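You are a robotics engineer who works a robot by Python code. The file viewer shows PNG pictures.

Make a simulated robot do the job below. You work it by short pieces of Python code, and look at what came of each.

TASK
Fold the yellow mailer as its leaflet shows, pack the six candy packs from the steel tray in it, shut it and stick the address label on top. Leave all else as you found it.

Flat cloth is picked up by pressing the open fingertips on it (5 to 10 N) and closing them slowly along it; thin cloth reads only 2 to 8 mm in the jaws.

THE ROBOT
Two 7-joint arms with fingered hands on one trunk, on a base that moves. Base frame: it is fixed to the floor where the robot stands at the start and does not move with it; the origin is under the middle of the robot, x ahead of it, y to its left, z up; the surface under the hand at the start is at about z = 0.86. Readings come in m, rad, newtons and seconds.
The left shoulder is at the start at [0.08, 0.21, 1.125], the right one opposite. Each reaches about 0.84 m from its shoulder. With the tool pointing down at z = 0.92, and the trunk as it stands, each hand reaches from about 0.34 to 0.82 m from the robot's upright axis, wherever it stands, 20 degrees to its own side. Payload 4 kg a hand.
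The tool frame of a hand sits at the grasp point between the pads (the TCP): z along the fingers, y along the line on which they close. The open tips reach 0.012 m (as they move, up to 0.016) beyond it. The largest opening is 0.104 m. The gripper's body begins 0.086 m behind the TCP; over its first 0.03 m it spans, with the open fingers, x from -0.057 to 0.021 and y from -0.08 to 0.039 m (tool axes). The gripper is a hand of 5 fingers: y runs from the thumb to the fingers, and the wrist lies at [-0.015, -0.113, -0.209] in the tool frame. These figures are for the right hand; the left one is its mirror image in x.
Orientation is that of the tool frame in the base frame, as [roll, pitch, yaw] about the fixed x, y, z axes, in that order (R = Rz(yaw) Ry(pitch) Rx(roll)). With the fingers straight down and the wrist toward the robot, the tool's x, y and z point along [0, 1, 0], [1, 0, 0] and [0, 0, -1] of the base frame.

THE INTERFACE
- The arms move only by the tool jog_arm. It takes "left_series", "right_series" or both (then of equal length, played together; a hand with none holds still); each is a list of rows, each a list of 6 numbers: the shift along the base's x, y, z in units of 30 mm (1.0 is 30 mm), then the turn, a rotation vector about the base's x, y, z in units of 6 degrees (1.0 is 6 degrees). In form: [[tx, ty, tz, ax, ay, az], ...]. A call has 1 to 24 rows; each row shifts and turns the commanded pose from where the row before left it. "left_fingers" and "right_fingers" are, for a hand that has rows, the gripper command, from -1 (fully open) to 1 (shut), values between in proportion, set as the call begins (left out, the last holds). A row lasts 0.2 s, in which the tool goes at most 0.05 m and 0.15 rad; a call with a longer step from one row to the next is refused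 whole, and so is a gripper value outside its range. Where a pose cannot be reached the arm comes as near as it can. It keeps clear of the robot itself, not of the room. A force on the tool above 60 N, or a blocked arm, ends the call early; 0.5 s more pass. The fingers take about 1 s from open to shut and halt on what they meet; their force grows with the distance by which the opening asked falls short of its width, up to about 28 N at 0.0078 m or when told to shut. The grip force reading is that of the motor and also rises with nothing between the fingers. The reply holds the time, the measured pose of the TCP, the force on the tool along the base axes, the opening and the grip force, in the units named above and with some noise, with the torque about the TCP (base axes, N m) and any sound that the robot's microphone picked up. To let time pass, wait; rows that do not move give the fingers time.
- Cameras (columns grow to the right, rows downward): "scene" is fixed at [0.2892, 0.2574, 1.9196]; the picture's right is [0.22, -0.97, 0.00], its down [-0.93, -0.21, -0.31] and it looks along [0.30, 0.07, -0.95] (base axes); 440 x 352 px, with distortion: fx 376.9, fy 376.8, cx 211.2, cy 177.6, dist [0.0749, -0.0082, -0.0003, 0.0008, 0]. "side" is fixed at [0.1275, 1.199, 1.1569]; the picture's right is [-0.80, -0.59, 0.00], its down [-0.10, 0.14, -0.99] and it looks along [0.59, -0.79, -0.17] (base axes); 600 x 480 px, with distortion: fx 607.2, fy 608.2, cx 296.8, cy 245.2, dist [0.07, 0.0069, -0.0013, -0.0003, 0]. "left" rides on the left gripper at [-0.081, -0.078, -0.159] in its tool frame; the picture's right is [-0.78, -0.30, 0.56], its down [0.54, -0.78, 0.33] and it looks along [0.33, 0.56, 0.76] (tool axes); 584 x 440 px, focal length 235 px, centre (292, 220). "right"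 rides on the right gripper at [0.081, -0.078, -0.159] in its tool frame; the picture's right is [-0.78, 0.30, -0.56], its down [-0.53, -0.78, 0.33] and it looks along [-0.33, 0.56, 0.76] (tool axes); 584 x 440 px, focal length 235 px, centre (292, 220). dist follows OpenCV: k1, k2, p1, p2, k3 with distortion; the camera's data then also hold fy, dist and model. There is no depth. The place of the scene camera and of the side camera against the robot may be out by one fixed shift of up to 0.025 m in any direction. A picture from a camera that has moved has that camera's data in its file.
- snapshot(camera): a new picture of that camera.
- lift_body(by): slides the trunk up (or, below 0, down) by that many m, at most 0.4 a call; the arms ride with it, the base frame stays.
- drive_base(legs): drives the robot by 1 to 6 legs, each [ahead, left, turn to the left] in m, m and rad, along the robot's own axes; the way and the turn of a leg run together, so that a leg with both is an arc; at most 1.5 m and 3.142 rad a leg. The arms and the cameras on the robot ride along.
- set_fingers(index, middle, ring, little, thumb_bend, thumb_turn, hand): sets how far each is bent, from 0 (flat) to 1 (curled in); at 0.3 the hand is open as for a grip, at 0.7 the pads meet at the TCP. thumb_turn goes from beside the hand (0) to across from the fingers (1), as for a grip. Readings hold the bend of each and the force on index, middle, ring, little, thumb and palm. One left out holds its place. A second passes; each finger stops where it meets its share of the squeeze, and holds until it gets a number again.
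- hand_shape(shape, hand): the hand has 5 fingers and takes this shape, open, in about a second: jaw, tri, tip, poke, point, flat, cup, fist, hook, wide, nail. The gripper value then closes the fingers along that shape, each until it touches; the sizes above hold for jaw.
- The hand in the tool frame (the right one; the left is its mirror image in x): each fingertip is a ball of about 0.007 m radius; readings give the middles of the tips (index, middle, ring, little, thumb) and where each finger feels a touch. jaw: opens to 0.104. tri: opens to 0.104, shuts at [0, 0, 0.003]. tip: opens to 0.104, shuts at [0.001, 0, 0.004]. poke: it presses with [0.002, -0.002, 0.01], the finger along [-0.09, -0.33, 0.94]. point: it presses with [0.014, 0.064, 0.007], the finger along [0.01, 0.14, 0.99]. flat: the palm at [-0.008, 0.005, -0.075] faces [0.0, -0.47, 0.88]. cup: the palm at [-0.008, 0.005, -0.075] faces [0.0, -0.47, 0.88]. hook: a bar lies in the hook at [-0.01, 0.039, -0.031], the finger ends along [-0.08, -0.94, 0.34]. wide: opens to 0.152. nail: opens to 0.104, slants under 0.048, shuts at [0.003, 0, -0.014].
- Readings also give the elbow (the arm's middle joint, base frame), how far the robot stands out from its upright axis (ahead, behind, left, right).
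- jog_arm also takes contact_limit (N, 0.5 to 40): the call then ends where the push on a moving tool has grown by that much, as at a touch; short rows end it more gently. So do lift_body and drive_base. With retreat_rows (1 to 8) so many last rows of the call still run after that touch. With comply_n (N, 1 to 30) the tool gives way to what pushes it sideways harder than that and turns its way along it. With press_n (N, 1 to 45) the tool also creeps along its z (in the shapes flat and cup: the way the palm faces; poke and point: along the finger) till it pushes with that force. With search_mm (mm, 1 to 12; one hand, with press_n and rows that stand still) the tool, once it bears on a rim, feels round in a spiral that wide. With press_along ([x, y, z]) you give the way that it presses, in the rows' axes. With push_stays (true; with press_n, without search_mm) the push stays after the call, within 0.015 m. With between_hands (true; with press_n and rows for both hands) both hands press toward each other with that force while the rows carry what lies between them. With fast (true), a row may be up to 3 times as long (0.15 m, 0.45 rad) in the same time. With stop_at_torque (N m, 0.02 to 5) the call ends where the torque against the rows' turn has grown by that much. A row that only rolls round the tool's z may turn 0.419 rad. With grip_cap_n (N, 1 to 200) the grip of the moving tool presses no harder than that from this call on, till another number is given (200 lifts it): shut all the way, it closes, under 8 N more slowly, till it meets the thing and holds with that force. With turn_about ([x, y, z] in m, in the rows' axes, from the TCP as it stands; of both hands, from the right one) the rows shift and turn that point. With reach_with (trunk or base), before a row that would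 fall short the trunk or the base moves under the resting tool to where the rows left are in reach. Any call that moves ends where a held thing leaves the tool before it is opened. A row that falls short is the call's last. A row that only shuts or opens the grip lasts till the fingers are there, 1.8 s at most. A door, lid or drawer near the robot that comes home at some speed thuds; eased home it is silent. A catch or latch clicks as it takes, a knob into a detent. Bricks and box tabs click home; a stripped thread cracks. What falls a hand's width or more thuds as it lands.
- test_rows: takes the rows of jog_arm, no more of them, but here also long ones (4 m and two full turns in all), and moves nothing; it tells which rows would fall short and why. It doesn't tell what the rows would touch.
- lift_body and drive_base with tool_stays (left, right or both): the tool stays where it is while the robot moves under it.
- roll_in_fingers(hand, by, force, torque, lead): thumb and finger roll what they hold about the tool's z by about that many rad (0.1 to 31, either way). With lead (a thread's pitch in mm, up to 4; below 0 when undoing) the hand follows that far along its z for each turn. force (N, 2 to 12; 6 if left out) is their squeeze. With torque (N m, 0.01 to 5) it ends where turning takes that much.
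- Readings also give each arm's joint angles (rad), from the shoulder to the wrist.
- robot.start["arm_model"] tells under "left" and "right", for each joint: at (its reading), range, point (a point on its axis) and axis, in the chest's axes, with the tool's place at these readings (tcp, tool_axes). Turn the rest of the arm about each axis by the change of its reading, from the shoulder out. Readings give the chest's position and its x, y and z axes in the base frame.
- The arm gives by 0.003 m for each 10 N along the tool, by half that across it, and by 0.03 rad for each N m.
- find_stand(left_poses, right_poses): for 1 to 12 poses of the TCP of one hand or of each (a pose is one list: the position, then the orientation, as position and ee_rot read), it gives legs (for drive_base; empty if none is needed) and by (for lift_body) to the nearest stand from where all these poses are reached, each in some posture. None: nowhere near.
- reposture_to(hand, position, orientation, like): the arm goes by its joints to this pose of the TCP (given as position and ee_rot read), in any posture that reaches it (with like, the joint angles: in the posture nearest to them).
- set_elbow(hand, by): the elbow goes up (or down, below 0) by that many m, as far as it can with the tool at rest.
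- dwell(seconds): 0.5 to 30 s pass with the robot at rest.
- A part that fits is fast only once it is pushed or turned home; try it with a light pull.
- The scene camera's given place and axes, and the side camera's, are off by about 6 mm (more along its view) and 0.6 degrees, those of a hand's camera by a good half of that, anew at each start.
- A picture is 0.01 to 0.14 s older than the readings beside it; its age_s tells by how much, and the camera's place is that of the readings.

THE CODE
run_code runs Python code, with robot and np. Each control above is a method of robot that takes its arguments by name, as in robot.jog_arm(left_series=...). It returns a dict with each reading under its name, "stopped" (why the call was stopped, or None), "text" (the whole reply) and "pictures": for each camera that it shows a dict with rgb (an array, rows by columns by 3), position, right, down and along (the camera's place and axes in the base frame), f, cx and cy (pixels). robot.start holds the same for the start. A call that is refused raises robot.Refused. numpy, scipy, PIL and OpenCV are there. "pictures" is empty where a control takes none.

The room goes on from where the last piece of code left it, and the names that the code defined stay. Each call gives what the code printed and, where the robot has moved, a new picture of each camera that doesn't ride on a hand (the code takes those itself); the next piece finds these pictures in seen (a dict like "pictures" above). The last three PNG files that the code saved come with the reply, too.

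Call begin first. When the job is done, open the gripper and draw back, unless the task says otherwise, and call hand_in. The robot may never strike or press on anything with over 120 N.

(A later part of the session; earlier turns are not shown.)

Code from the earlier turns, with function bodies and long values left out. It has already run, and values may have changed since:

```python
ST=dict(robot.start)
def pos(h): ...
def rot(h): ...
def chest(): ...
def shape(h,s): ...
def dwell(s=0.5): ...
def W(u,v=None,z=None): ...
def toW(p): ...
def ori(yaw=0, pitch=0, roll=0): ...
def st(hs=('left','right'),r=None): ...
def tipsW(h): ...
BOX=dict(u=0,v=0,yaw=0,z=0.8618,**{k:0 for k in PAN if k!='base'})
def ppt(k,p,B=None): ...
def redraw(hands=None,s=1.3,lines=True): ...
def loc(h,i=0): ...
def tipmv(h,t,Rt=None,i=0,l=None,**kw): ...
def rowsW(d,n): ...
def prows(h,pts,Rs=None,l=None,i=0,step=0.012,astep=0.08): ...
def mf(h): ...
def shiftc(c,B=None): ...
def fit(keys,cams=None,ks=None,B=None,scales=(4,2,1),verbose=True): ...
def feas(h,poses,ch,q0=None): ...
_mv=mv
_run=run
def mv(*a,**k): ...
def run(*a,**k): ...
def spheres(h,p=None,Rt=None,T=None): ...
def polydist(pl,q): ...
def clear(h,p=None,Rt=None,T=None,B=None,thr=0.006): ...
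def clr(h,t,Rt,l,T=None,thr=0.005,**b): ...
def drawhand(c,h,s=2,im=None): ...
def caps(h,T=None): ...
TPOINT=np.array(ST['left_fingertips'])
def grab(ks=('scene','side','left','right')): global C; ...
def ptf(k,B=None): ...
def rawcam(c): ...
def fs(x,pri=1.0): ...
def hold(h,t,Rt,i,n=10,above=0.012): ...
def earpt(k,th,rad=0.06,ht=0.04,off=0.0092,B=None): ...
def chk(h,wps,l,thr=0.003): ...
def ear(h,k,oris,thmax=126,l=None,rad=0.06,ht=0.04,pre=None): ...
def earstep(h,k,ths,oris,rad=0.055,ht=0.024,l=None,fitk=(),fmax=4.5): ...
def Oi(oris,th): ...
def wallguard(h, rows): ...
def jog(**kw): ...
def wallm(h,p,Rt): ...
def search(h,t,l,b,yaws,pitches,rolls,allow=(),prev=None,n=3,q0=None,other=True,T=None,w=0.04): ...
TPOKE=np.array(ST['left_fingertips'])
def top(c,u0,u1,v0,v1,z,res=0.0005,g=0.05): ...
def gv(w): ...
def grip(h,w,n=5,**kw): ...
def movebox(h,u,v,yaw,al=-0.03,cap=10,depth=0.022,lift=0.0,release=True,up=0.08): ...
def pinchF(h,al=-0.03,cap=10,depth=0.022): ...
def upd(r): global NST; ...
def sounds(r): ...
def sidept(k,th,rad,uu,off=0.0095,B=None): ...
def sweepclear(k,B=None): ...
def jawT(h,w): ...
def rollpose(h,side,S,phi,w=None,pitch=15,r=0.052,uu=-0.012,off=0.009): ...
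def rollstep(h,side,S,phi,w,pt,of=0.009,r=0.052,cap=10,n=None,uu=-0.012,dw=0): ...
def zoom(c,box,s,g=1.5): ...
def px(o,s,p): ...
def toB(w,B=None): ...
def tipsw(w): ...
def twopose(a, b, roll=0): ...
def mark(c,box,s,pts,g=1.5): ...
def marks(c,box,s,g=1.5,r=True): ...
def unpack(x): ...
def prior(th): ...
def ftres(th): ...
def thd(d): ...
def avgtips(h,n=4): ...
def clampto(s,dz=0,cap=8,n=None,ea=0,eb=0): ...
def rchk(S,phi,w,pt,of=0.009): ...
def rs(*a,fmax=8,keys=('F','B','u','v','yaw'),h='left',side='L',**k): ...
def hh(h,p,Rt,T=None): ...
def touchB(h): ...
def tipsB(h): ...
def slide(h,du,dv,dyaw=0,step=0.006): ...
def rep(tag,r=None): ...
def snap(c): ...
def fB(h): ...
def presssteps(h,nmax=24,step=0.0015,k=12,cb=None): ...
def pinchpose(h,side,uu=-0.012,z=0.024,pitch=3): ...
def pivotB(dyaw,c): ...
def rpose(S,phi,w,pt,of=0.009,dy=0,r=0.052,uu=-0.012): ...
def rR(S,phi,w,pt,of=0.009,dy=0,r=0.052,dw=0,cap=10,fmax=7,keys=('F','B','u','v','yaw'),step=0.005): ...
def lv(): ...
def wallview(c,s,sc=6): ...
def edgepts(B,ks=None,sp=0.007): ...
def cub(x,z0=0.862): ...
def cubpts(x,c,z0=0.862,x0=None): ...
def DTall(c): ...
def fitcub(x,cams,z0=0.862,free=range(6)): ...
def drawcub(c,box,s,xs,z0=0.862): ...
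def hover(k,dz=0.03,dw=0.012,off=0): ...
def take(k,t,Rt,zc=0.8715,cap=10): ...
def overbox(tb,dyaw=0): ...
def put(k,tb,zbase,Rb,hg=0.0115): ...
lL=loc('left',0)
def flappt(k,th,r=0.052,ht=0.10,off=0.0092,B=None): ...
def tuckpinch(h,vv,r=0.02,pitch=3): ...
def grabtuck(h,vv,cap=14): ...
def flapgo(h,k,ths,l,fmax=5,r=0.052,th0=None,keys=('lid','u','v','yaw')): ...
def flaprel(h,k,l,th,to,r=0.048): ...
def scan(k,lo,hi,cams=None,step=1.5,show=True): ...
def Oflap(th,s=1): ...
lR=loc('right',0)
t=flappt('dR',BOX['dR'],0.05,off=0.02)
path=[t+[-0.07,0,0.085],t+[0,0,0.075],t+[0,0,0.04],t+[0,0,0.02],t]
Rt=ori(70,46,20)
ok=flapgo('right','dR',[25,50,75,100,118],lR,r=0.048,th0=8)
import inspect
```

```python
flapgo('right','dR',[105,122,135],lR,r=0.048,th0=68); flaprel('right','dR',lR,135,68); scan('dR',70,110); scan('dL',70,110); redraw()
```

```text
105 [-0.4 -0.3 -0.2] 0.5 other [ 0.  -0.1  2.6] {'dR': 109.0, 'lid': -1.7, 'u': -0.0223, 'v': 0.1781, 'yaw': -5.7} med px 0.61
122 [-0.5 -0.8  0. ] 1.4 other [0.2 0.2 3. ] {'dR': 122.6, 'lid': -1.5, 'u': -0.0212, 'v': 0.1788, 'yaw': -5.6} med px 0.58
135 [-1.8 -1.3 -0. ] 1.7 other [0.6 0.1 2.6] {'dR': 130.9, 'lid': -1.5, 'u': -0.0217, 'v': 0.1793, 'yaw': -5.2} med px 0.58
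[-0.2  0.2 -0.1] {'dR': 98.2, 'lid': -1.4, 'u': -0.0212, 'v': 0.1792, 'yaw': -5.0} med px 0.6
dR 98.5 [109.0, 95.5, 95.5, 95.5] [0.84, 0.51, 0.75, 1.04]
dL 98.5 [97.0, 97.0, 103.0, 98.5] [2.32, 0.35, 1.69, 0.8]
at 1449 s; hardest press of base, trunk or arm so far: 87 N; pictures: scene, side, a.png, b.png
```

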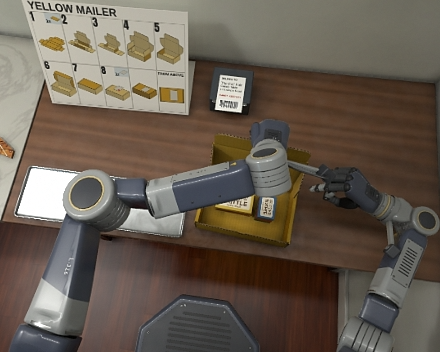

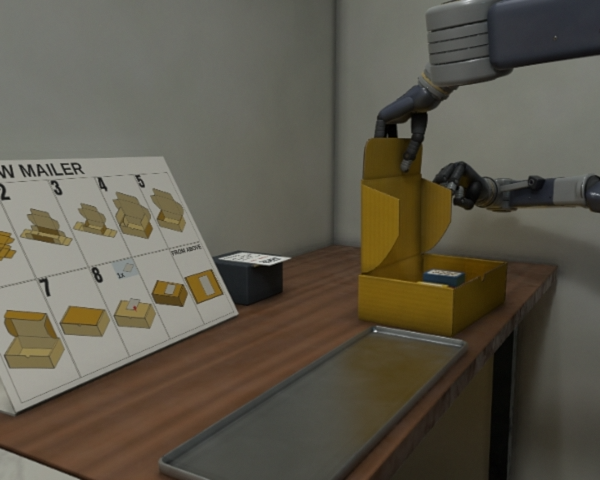

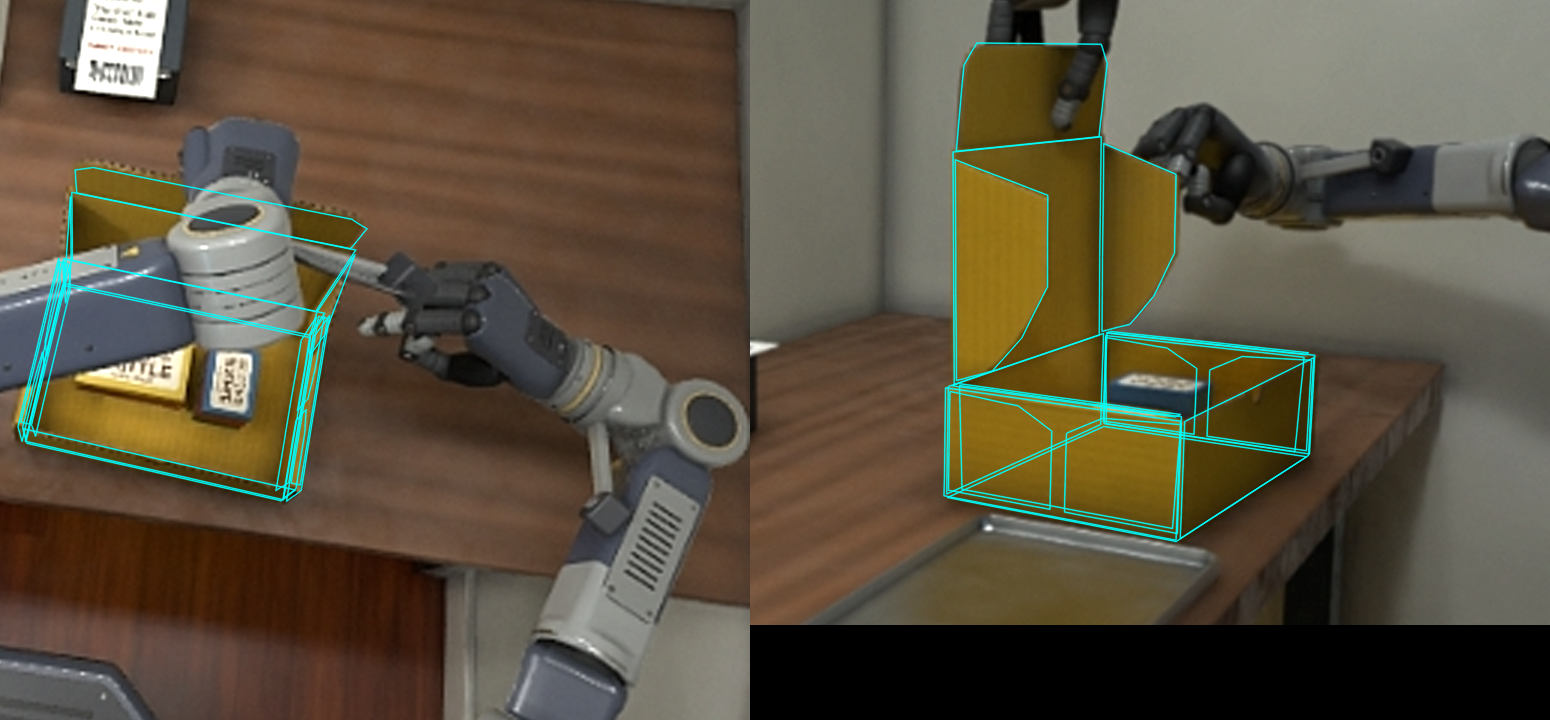

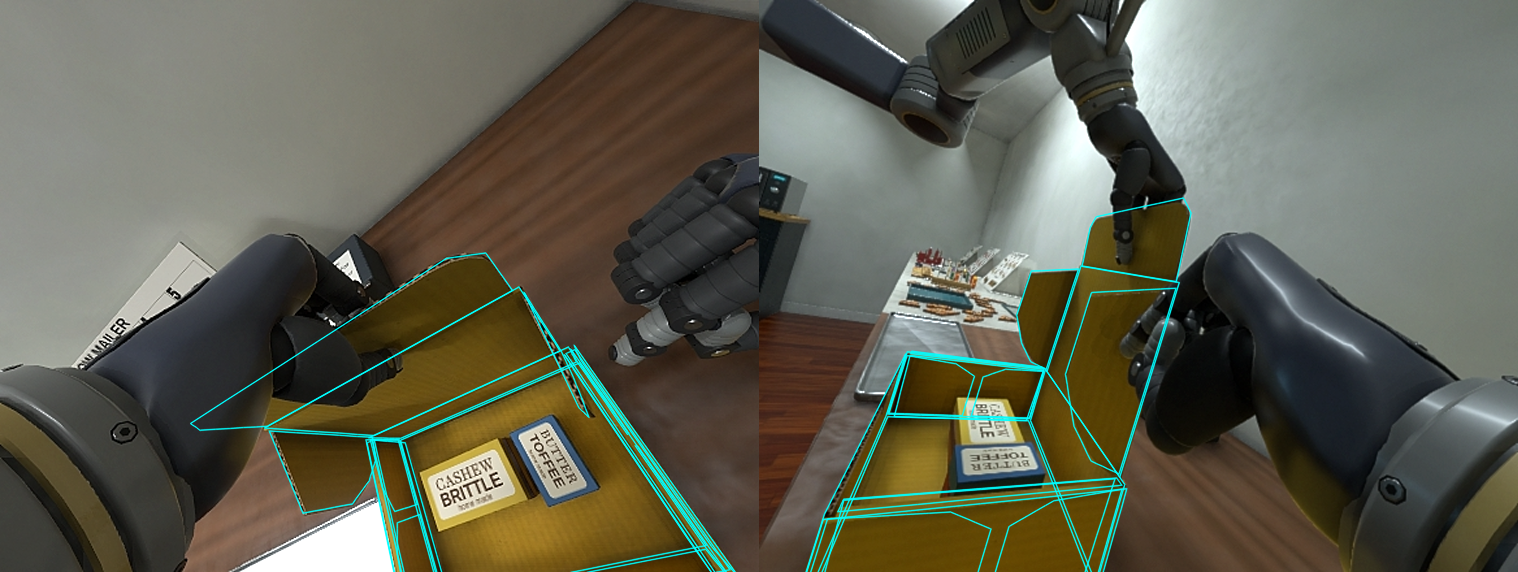

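```python
BOX['dR']=96;BOX['dL']=97
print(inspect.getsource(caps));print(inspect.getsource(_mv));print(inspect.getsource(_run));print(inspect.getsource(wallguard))
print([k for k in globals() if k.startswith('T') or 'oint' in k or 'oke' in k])
print(lL,lR,ST['right_fingertips'])
def tuckpt(th,r=0.057,vv=0.0,off=0.0092,lid=None):
    b=dict(BOX,tuck=th)
    if lid is not None: b['lid']=lid
    return ppt('tuck',[0.305+r,vv,-off],b)
def lidpt(a,r,vv=0.0,off=0.0092):
    return ppt('lid',[0.152+r,vv,-off],dict(BOX,lid=a))
for th in (0,30,60,90,108):
    t=tuckpt(th);print(th,np.round(t,3))
    for o in search('right',t,lR,dict(tuck=th),[30,50,70,90],[0,15,30,45],[-30,-15,0,15,30],allow=[('tuck',['index','i'])],other=False,prev=np.array([70,20,0])): print('   ',o)
```

```text
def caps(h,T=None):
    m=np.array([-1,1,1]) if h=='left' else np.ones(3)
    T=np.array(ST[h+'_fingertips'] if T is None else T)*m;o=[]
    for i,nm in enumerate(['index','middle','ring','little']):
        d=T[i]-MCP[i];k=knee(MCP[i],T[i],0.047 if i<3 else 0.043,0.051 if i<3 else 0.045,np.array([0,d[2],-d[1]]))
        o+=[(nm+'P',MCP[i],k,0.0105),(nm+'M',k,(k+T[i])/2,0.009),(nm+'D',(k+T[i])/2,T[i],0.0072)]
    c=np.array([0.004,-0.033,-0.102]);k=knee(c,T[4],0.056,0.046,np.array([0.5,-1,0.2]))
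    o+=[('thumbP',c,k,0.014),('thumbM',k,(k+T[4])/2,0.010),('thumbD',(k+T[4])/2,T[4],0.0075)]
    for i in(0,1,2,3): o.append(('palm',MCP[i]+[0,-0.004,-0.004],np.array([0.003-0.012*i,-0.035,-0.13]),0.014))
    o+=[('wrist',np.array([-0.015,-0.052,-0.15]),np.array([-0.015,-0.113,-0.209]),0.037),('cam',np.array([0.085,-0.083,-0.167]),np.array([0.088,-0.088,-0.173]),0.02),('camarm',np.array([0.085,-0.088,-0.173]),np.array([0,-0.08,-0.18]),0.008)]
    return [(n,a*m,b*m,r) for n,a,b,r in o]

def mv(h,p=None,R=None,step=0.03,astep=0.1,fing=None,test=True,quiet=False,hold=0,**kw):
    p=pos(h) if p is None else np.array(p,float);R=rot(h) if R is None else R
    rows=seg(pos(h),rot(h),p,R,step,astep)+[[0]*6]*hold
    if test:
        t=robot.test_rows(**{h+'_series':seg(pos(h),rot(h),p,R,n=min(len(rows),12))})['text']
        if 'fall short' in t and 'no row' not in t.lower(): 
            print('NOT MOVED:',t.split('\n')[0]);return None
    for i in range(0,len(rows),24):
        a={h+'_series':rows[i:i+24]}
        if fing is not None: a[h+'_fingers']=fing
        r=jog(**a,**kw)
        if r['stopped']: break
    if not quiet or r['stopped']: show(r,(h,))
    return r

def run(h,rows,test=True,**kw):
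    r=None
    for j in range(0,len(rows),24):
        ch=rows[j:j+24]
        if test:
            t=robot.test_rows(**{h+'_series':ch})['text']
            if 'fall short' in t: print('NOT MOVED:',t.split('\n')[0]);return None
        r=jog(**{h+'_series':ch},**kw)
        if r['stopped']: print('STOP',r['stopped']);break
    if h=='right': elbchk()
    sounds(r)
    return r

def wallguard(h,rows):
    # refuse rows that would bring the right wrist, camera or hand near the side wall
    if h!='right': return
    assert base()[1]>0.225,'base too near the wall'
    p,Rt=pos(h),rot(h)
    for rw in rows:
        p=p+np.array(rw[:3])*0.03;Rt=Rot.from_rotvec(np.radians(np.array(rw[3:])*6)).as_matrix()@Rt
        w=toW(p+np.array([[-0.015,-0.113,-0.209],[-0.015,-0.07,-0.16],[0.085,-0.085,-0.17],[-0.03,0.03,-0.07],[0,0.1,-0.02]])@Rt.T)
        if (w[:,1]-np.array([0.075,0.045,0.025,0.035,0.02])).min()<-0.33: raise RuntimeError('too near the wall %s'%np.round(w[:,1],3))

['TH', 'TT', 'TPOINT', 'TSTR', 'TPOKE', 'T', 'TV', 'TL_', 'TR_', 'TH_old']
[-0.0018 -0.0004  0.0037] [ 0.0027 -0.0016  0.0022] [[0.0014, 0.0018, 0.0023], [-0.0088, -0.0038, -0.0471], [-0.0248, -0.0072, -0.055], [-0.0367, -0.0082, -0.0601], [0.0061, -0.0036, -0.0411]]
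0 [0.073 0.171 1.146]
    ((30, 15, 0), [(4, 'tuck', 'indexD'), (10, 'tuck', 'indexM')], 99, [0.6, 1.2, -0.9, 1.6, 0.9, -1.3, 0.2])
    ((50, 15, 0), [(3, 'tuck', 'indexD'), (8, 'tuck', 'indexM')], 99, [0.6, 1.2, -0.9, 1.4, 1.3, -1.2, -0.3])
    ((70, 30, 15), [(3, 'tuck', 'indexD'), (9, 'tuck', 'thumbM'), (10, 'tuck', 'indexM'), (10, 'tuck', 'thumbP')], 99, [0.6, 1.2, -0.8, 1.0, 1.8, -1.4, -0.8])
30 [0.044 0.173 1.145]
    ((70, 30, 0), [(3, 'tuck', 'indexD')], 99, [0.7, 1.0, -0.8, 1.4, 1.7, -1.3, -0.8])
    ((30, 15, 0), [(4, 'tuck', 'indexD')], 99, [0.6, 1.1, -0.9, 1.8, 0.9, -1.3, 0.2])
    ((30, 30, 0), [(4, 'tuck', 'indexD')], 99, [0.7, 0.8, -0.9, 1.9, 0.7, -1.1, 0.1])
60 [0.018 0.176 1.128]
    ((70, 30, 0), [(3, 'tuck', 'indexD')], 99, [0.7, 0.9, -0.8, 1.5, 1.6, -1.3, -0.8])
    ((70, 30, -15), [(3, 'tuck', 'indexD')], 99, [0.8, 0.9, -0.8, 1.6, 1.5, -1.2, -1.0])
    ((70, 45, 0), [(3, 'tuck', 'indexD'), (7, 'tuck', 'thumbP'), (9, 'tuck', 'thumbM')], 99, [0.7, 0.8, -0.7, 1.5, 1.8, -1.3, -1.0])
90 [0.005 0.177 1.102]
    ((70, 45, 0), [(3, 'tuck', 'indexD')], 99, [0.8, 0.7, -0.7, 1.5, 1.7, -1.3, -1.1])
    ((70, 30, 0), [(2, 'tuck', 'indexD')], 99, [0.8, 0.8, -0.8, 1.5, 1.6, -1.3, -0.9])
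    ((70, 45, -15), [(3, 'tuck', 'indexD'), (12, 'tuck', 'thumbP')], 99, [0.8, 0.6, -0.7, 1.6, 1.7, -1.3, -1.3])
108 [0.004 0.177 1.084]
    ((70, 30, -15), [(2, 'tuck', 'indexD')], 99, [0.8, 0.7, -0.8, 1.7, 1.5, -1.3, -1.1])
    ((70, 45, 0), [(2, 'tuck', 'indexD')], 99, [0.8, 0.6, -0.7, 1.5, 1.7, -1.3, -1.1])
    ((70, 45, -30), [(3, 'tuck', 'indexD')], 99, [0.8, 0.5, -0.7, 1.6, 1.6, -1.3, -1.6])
at 1449 s; hardest press of base, trunk or arm so far: 87 N; pictures: none, as the robot has not moved
```

```python
print(TPOINT,TPOKE)
TPL=np.array(TPOINT)*(np.array([-1,1,1]) if np.array(TPOINT)[0][0]>0 else 1)
lP=TPL[0]
def Otk(th): return ori(70+BOX['yaw']+5,30,np.interp(th,[0,30,108],[17,6,-10]))
sp=lidpt(-1.5,0.135,0.0,off=-0.009);print(np.round(sp,3))
for th in (0,60,75,90):
    print(th)
    for o in search('left',sp,lP,dict(tuck=th),[-50,-35,-20,-5],[60,70,80,90],[-60,-40,-20,0,20,40],allow=[('lid',['indexD'])],other=False,prev=np.array([-20,70,0]),T=TPL,n=4,w=0.02): print('   ',o)
```

```text
[[-0.0142  0.0636 -0.0004]
 [ 0.0097 -0.0069 -0.0575]
 [ 0.0246 -0.0088 -0.0637]
 [ 0.0364 -0.01   -0.068 ]
 [-0.0185  0.0312 -0.0267]] [[-0.0023 -0.0011  0.0032]
 [ 0.009  -0.0043 -0.0471]
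 [ 0.0251 -0.0067 -0.0547]
 [ 0.0367 -0.009  -0.0621]
 [-0.0058 -0.0029 -0.0407]]
[0.054 0.173 1.072]
0
    ((-20, 70, 0), [(0, 'lid', 'indexD'), (11, 'tuck', 'indexD')], 99, [0.2, 1.0, -2.1, 1.3, -1.0, -1.4, 2.2])
    ((-20, 60, 0), [(0, 'lid', 'indexD'), (11, 'tuck', 'indexD')], 99, [0.2, 1.1, -2.0, 1.5, -0.8, -1.3, 2.1])
    ((-5, 70, 0), [(0, 'lid', 'indexD'), (11, 'tuck', 'indexD')], 99, [-0.1, 1.1, -2.1, 1.2, -0.6, -1.7, 2.2])
    ((-20, 70, -20), [(0, 'lid', 'indexD'), (11, 'tuck', 'indexD')], 99, [0.1, 0.9, -1.9, 1.3, -1.0, -1.4, 2.5])
60
    ((-20, 70, 0), [(0, 'lid', 'indexD')], 99, [0.2, 1.0, -2.1, 1.3, -1.0, -1.4, 2.2])
    ((-20, 60, 0), [(0, 'lid', 'indexD')], 99, [0.2, 1.1, -2.0, 1.5, -0.8, -1.3, 2.1])
    ((-5, 70, 0), [(0, 'lid', 'indexD')], 99, [-0.1, 1.1, -2.1, 1.2, -0.6, -1.7, 2.2])
    ((-20, 70, -20), [(0, 'lid', 'indexD')], 99, [0.1, 0.9, -1.9, 1.3, -1.0, -1.4, 2.5])
75
    ((-20, 70, 0), [(0, 'lid', 'indexD'), (12, 'tuck', 'indexD')], 99, [0.2, 1.0, -2.1, 1.3, -1.0, -1.4, 2.2])
    ((-20, 60, 0), [(0, 'lid', 'indexD'), (12, 'tuck', 'indexD')], 99, [0.2, 1.1, -2.0, 1.5, -0.8, -1.3, 2.1])
    ((-5, 70, 0), [(0, 'lid', 'indexD'), (12, 'tuck', 'indexD')], 99, [-0.1, 1.1, -2.1, 1.2, -0.6, -1.7, 2.2])
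    ((-20, 70, -20), [(0, 'lid', 'indexD'), (12, 'tuck', 'indexD')], 99, [0.1, 0.9, -1.9, 1.3, -1.0, -1.4, 2.5])
90
    ((-20, 80, -40), [(0, 'lid', 'indexD'), (11, 'tuck', 'indexD')], 99, [-0.2, 0.8, -1.7, 1.0, -1.0, -1.6, 2.9])
    ((-5, 80, -40), [(0, 'lid', 'indexD'), (11, 'F', 'wrist'), (11, 'tuck', 'indexD')], 99, [-0.5, 0.9, -1.7, 0.7, -0.7, -1.8, 2.9])
    ((-20, 80, -60), [(0, 'lid', 'indexD'), (11, 'tuck', 'indexD'), (12, 'tuck', 'indexM')], 99, [-0.3, 0.7, -1.4, 1.0, -1.1, -1.5, 3.0])
    ((-5, 80, -60), [(0, 'lid', 'indexD'), (11, 'tuck', 'indexD'), (12, 'tuck', 'indexM')], 99, [-0.7, 0.8, -0.9, 0.6, -1.2, -1.6, 3.0])
at 1449 s; hardest press of base, trunk or arm so far: 87 N; pictures: none, as the robot has not moved
```

```python
t=tipsW('right')[0];tipmv('right',t+[-0.005,-0.04,0.03],l=lR)
grip('left',0.04,5)
p=toW(pos('left'));mv('left',W(p[0],p[1],p[2]+0.088),quiet=True,step=0.015)
mv('left',W(-0.07,0.20,1.197),quiet=True)
shape('left','point');dwell(0.5)
RP=ori(-20,70,0)
print(feas('left',[(np.array([-0.03,0.19,1.22]),ori(-15,35,0),lP),(np.array([-0.02,0.185,1.12]),RP,lP),(sp,RP,lP)],chest()))
print(clr('left',np.array([-0.03,0.19,1.22]),ori(-15,35,0),lP,thr=0.03),clr('left',np.array([-0.02,0.185,1.12]),RP,lP,thr=0.03))
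grab();fit(['u','v','yaw','lid','tuck']);st();redraw()
```

```text
[(np.float64(0.0), [0.2, 1.7, -1.6, 2.1, 0.4, -1.7, 1.7], [-0.15, 0.56, 1.32]), (np.float64(0.0), [0.0, 1.3, -2.4, 1.7, -0.7, -1.8, 2.2], [-0.15, 0.51, 1.21]), (np.float64(0.0), [-0.0, 1.2, -2.4, 1.3, -0.7, -1.6, 2.4], [-0.15, 0.5, 1.19])]
[] []
{'u': -0.0216, 'v': 0.1793, 'yaw': -5.1, 'lid': -1.3, 'tuck': 4.0} med px 0.62
  left tcpW [-0.0696  0.2006  1.1944] F [-0.6  0.1 -0.2] ff [0.1, 0.0, 0.0, 0.0, 0.0, 0.0] w 0.0 elbW [-0.14  0.51  1.32] q [ 0.    1.73 -1.28  1.65  1.03 -1.81  1.44]
  right tcpW [ 0.0066 -0.0048  1.0694] F [ 0.1 -0.3  0. ] ff [0.0, 0.0, 0.0, 0.0, 0.1, 0.0] w 0.0001 elbW [-0.31 -0.1   1.07] q [ 0.88  0.84 -0.57  0.74  2.13 -1.78 -1.31]
at 1457 s; hardest press of base, trunk or arm so far: 87 N; pictures: scene, side, a.png, b.png
```

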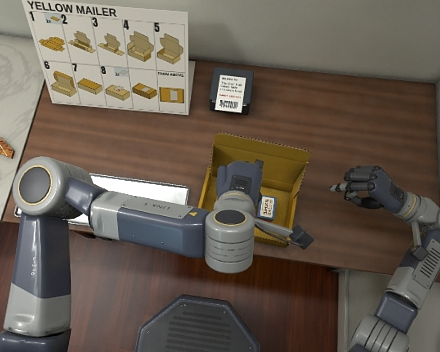

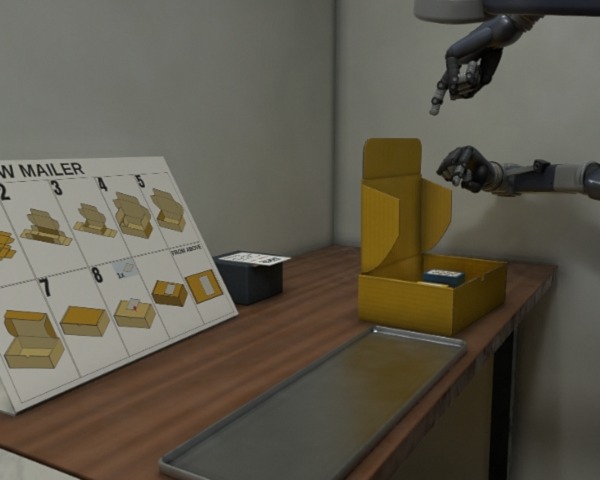

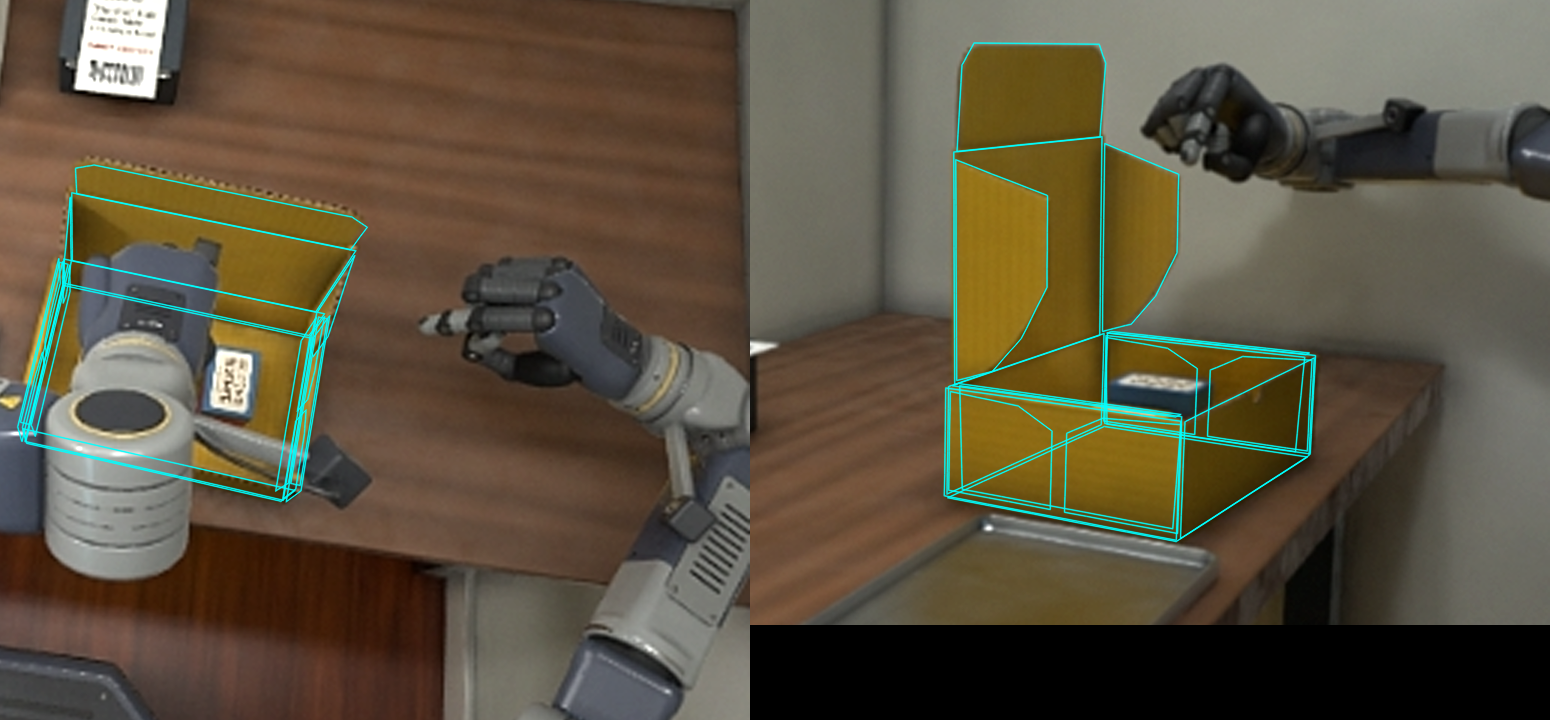

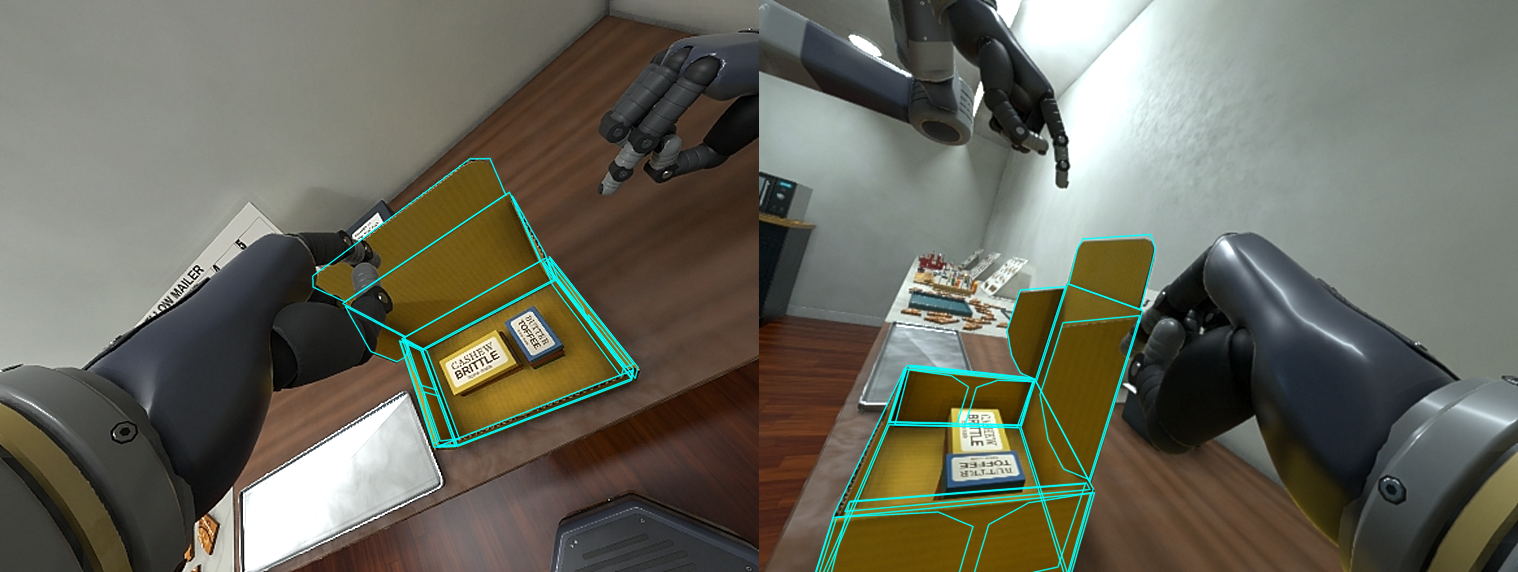

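```python
lP=loc('left');print(lP)
sp=lidpt(BOX['lid'],0.135,0.0,off=-0.009)
run('left',prows('left',[np.array([-0.02,0.19,1.19]),np.array([0.0,0.185,1.12]),sp+[-0.012,0,0]],[ori(-15,35,0),RP,RP],lP,step=0.02,astep=0.1))
st(('left',));print(tipsB('left')[0])
t0=tuckpt(BOX['tuck'],0.057,0.0,0.017)
way=[np.array([0.03,0.0,1.20]),t0+[0.005,-0.04,0.06],t0+[0.003,0,0.04],t0]
Rs=[ori(72,45,12),Otk(0),Otk(0),Otk(0)]
print(feas('right',[(t,Rt,lR) for t,Rt in zip(way,Rs)],chest()))
print([(clr('right',t,Rt,lR,thr=0.012),hh('right',W(t)-Rt@lR,Rt)) for t,Rt in zip(way,Rs)])
```

```text
[-0.014   0.0635 -0.0003]
  left tcpW [0.0228 0.1931 1.0138] F [ 0.4 -0.4 -0.9] ff [0.1, 0.0, 0.1, 0.0, 0.0, 0.0] w 0.0 elbW [-0.16  0.53  1.16] q [ 0.09  1.12 -2.22  1.4  -0.85 -1.52  2.28]
[0.0602, -0.0013, 0.2117]
[(np.float64(0.0), [0.9, 1.2, -0.6, 0.9, 2.1, -1.7, -1.0], [-0.27, -0.14, 1.14]), (np.float64(0.0), [0.6, 1.3, -0.8, 0.9, 1.9, -1.5, -0.8], [-0.21, -0.1, 1.19]), (np.float64(0.0), [0.5, 1.3, -0.8, 1.0, 1.9, -1.4, -0.7], [-0.21, -0.09, 1.17]), (np.float64(0.0), [0.6, 1.2, -0.8, 1.0, 1.9, -1.4, -0.8], [-0.22, -0.09, 1.15])]
[([], 0.199), ([], 0.134), ([], 0.109), ([(5, 'tuck', 'thumbP'), (8, 'tuck', 'thumbM'), (10, 'tuck', 'indexD')], 0.071)]
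at 1461 s; hardest press of base, trunk or arm so far: 87 N; pictures: scene, side
```

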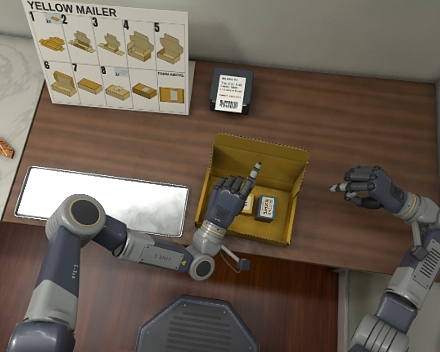

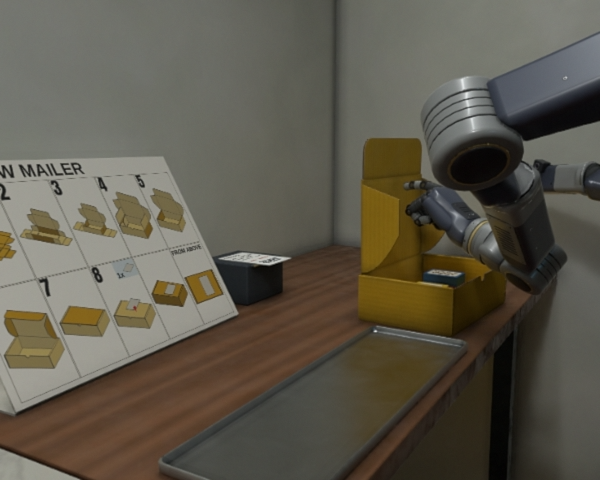

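```python
def Otk(th): return ori(70,np.interp(th,[0,35],[21,30]),np.interp(th,[0,30,108],[16,6,-10]))
Rs=[ori(72,45,12),Otk(0),Otk(0),Otk(0)]
print([(clr('right',t,Rt,lR,thr=0.012),hh('right',W(t)-Rt@lR,Rt)) for t,Rt in zip(way,Rs)])
run('right',prows('right',way[:3],Rs[:3],lR,step=0.025,astep=0.1))
run('right',prows('right',way[3:],Rs[3:],lR,step=0.008))
tipmv('left',sp+[-0.001,0,0],RP,l=lP,step=0.003)
dwell(0.5);print(fB('left'),fB('right'),tipsB('left')[0],tipsB('right')[0],ST['left_finger forces'],ST['right_finger forces'])
grab();fit(['u','v','yaw','lid','tuck']);st();redraw()
```

```text
[([], 0.199), ([], 0.133), ([], 0.108), ([(10, 'tuck', 'indexD'), (12, 'tuck', 'thumbP')], 0.07)]
[ 0.   0.2 -0.3] [-0.2 -0.   0.1] [0.0744, 0.0001, 0.2114] [0.1011, 0.0028, 0.2846] [0.0, 0.0, 0.1, 0.0, 0.1, 0.1] [0.0, 0.0, 0.0, 0.0, 0.1, 0.0]
{'u': -0.0207, 'v': 0.1798, 'yaw': -4.9, 'lid': -2.1, 'tuck': 6.2} med px 0.66
  left tcpW [0.0373 0.1934 1.0134] F [-0.1  0.2  0.1] ff [0.0, 0.0, 0.1, 0.0, 0.1, 0.1] w 0.0 elbW [-0.17  0.53  1.16] q [ 0.08  1.13 -2.21  1.36 -0.86 -1.49  2.31]
  right tcpW [0.0802 0.1701 1.1475] F [-0.1  0.6  0.6] ff [0.0, 0.0, 0.0, 0.0, 0.1, 0.0] w 0.0001 elbW [-0.2  -0.08  1.18] q [ 0.52  1.28 -0.84  0.95  1.81 -1.47 -0.76]
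at 1468 s; hardest press of base, trunk or arm so far: 87 N; pictures: scene, side, a.png, b.png
```

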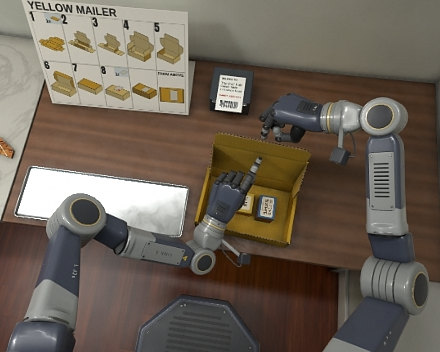

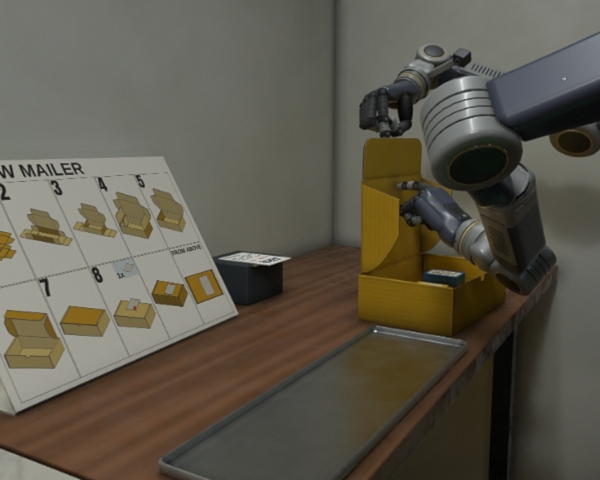

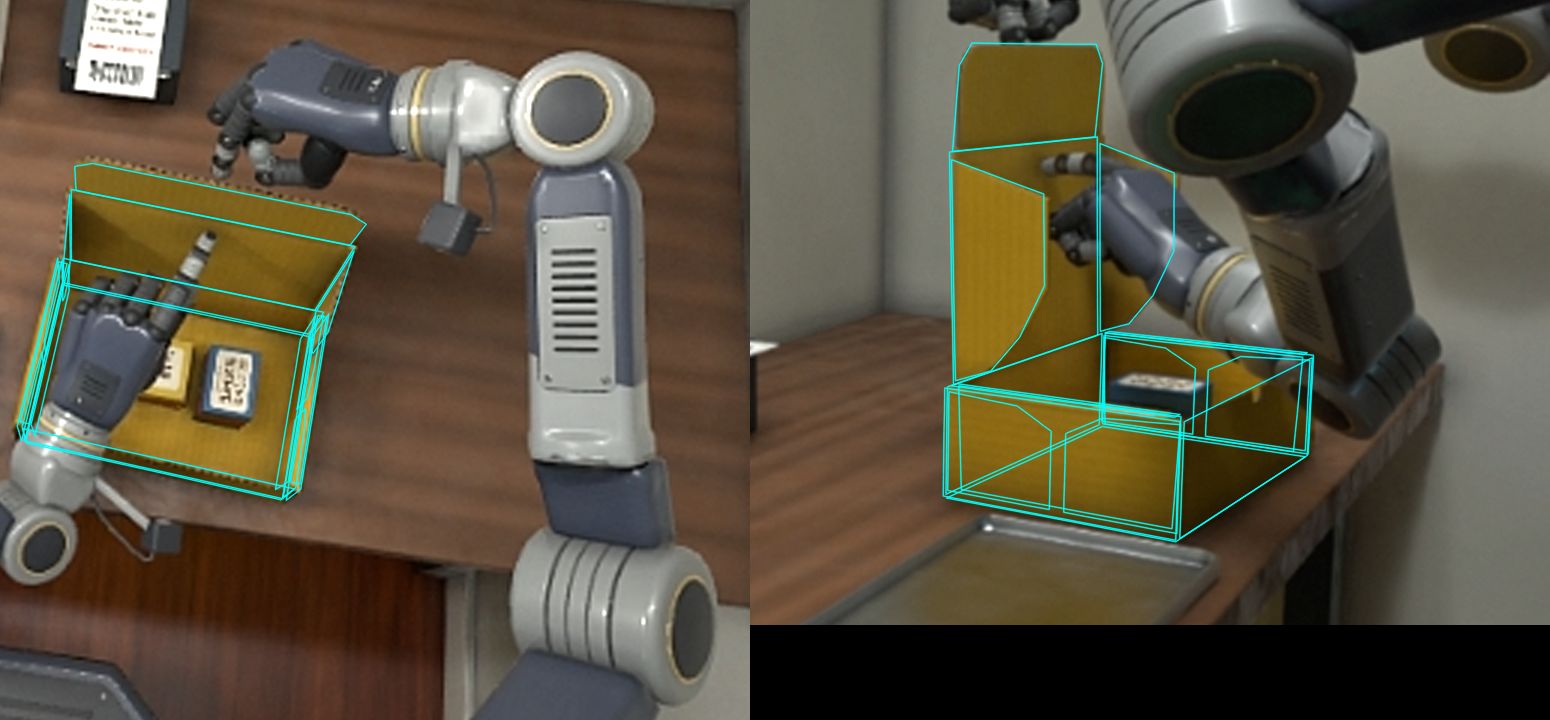

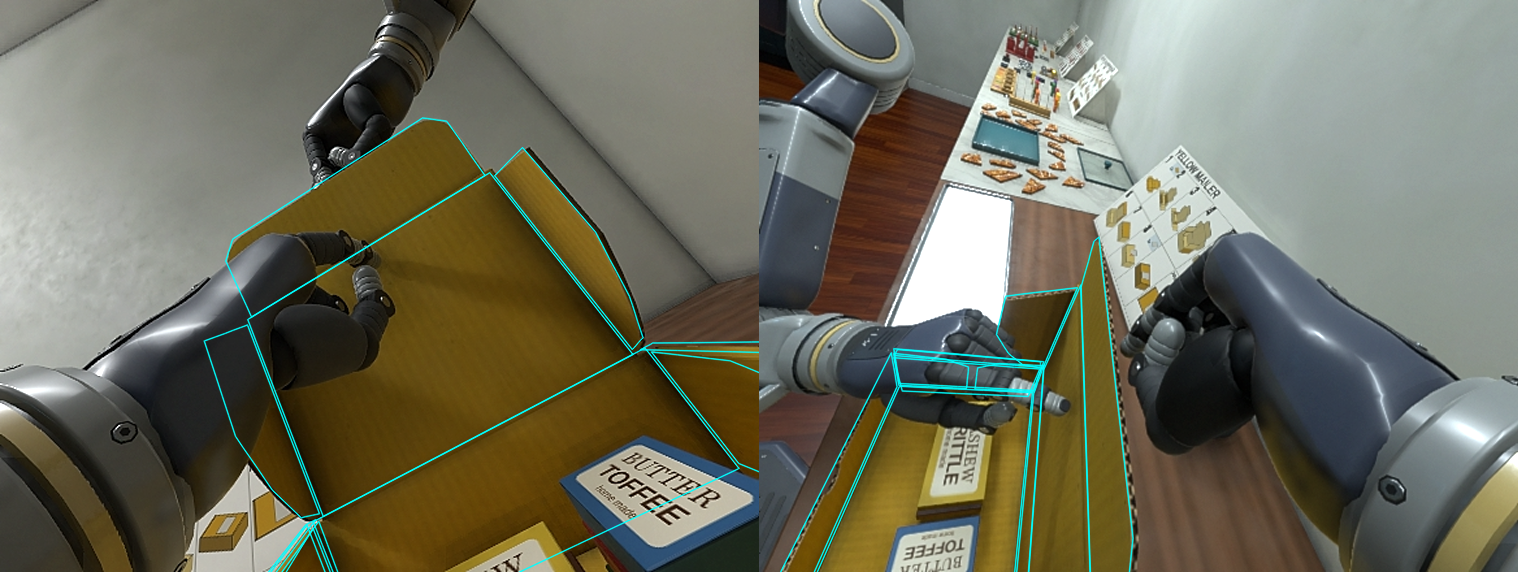

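```python
def tuckgo(ths,th0,r=0.056,fmax=8,lid=None,keys=('tuck','lid','u','v','yaw')):
    prev=th0
    for th in ths:
        sub=np.linspace(prev,th,4)[1:];prev=th
        run('right',prows('right',[tuckpt(a,r,lid=lid) for a in sub],[Otk(a) for a in sub],lR,step=0.004,astep=0.04));dwell(0.5);F=fB('right')
        BOX['tuck']=th-3;grab();print(th,F,ST['right_finger forces'][0],'left',fB('left'),ST['left_finger forces'][0],end=' ');fit(list(keys),scales=(4,2,1))
        if np.linalg.norm(F)>fmax: print('force high');return False
    return True
tuckgo([10,22,36,50],0,lid=-1.0);redraw()
```

```text
10 [ 1.2 -0.8  0.1] 1.3 left [-1.   0.3 -0. ] 1.3 {'tuck': 7.3, 'lid': -0.8, 'u': -0.0206, 'v': 0.1807, 'yaw': -4.8} med px 0.63
22 [3.2 1.5 1.7] 3.0 left [-3.9 -1.  -1. ] 3.6 {'tuck': 22.2, 'lid': -1.7, 'u': -0.0204, 'v': 0.1791, 'yaw': -5.3} med px 0.72
36 [ 4.2 -0.2  2.5] 4.5 left [-6.  -0.1 -1.2] 6.1 {'tuck': 30.0, 'lid': -0.2, 'u': -0.0202, 'v': 0.1787, 'yaw': -5.1} med px 0.72
50 [2.8 0.8 4.2] 4.3 left [-4.9 -0.4 -1.7] 4.3 {'tuck': 43.6, 'lid': -0.4, 'u': -0.0199, 'v': 0.1797, 'yaw': -5.2} med px 0.65
at 1476 s; hardest press of base, trunk or arm so far: 87 N; pictures: scene, side, a.png, b.png
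```

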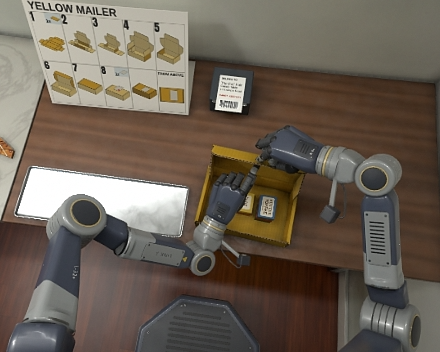

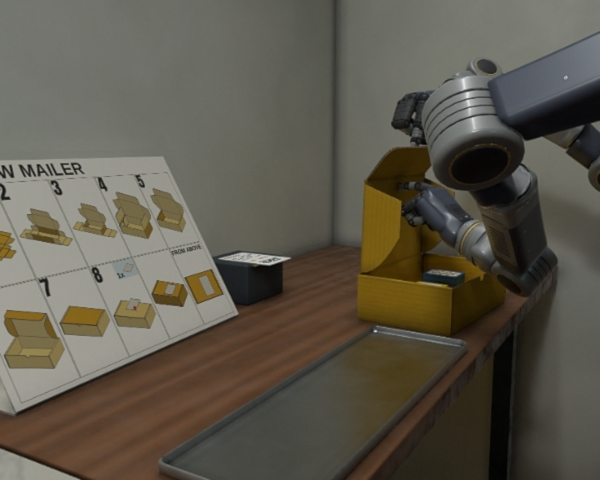

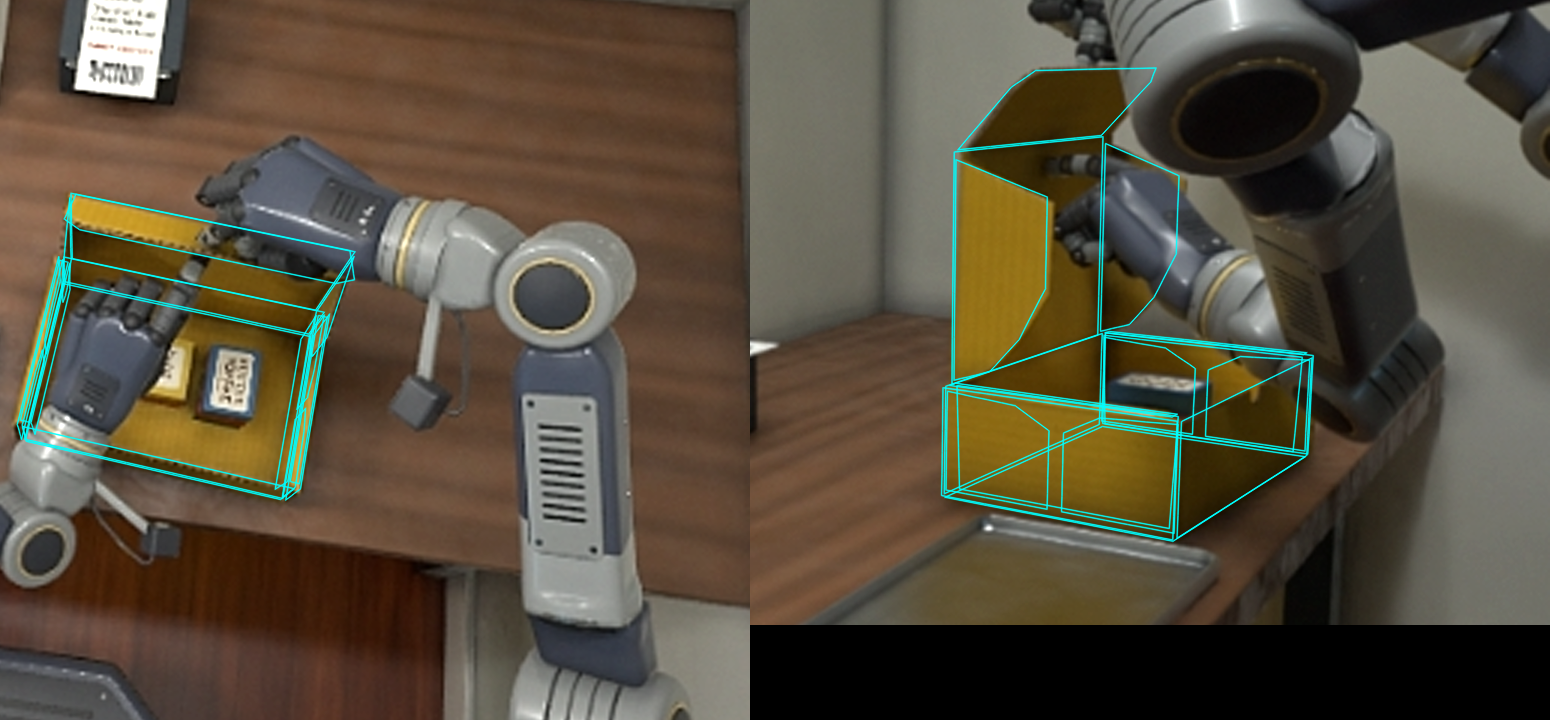

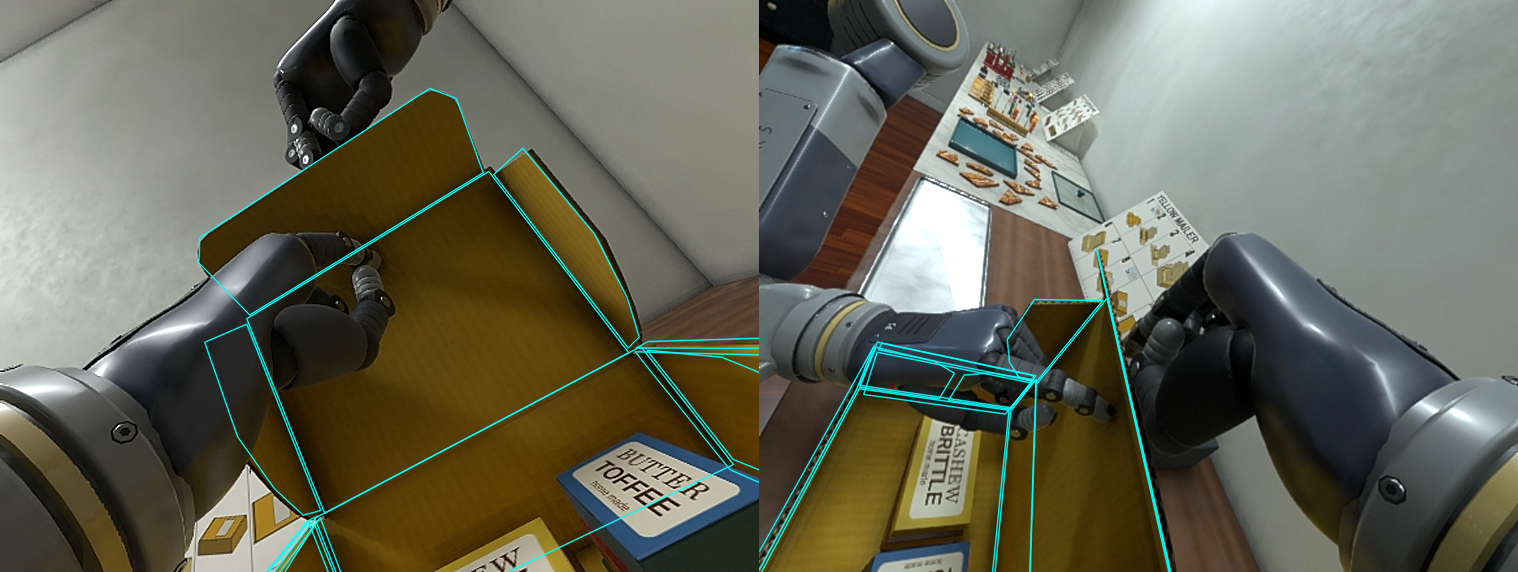

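```python
tuckgo([66,80,93],50,lid=-0.8);redraw();print(clear('left',thr=0.012),clear('right',thr=0.008),hh('right',pos('right'),rot('right')))
```

```text
66 [3.  1.  3.4] 4.5 left [-4.6 -0.4 -1. ] 4.8 {'tuck': 59.7, 'lid': -0.2, 'u': -0.0197, 'v': 0.1795, 'yaw': -5.1} med px 0.68
80 [ 2.  -0.2  4. ] 3.6 left [-3.6 -0.4 -0.7] 3.0 {'tuck': 77.3, 'lid': -0.7, 'u': -0.0205, 'v': 0.178, 'yaw': -5.3} med px 0.63
93 [1.8 0.8 3.4] 3.6 left [-2.6 -0.5 -0.5] 2.7 {'tuck': 91.0, 'lid': -0.5, 'u': -0.0184, 'v': 0.1792, 'yaw': -5.2} med px 0.67
[(4, 'lid', 'indexD'), (4, 'tuck', 'indexP'), (5, 'tuck', 'indexM'), (9, 'tuck', 'indexD'), (12, 'tuck', 'middleP')] [(-4, 'tuck', 'indexD')] 0.006
at 1482 s; hardest press of base, trunk or arm so far: 87 N; pictures: scene, side, a.png, b.png
```

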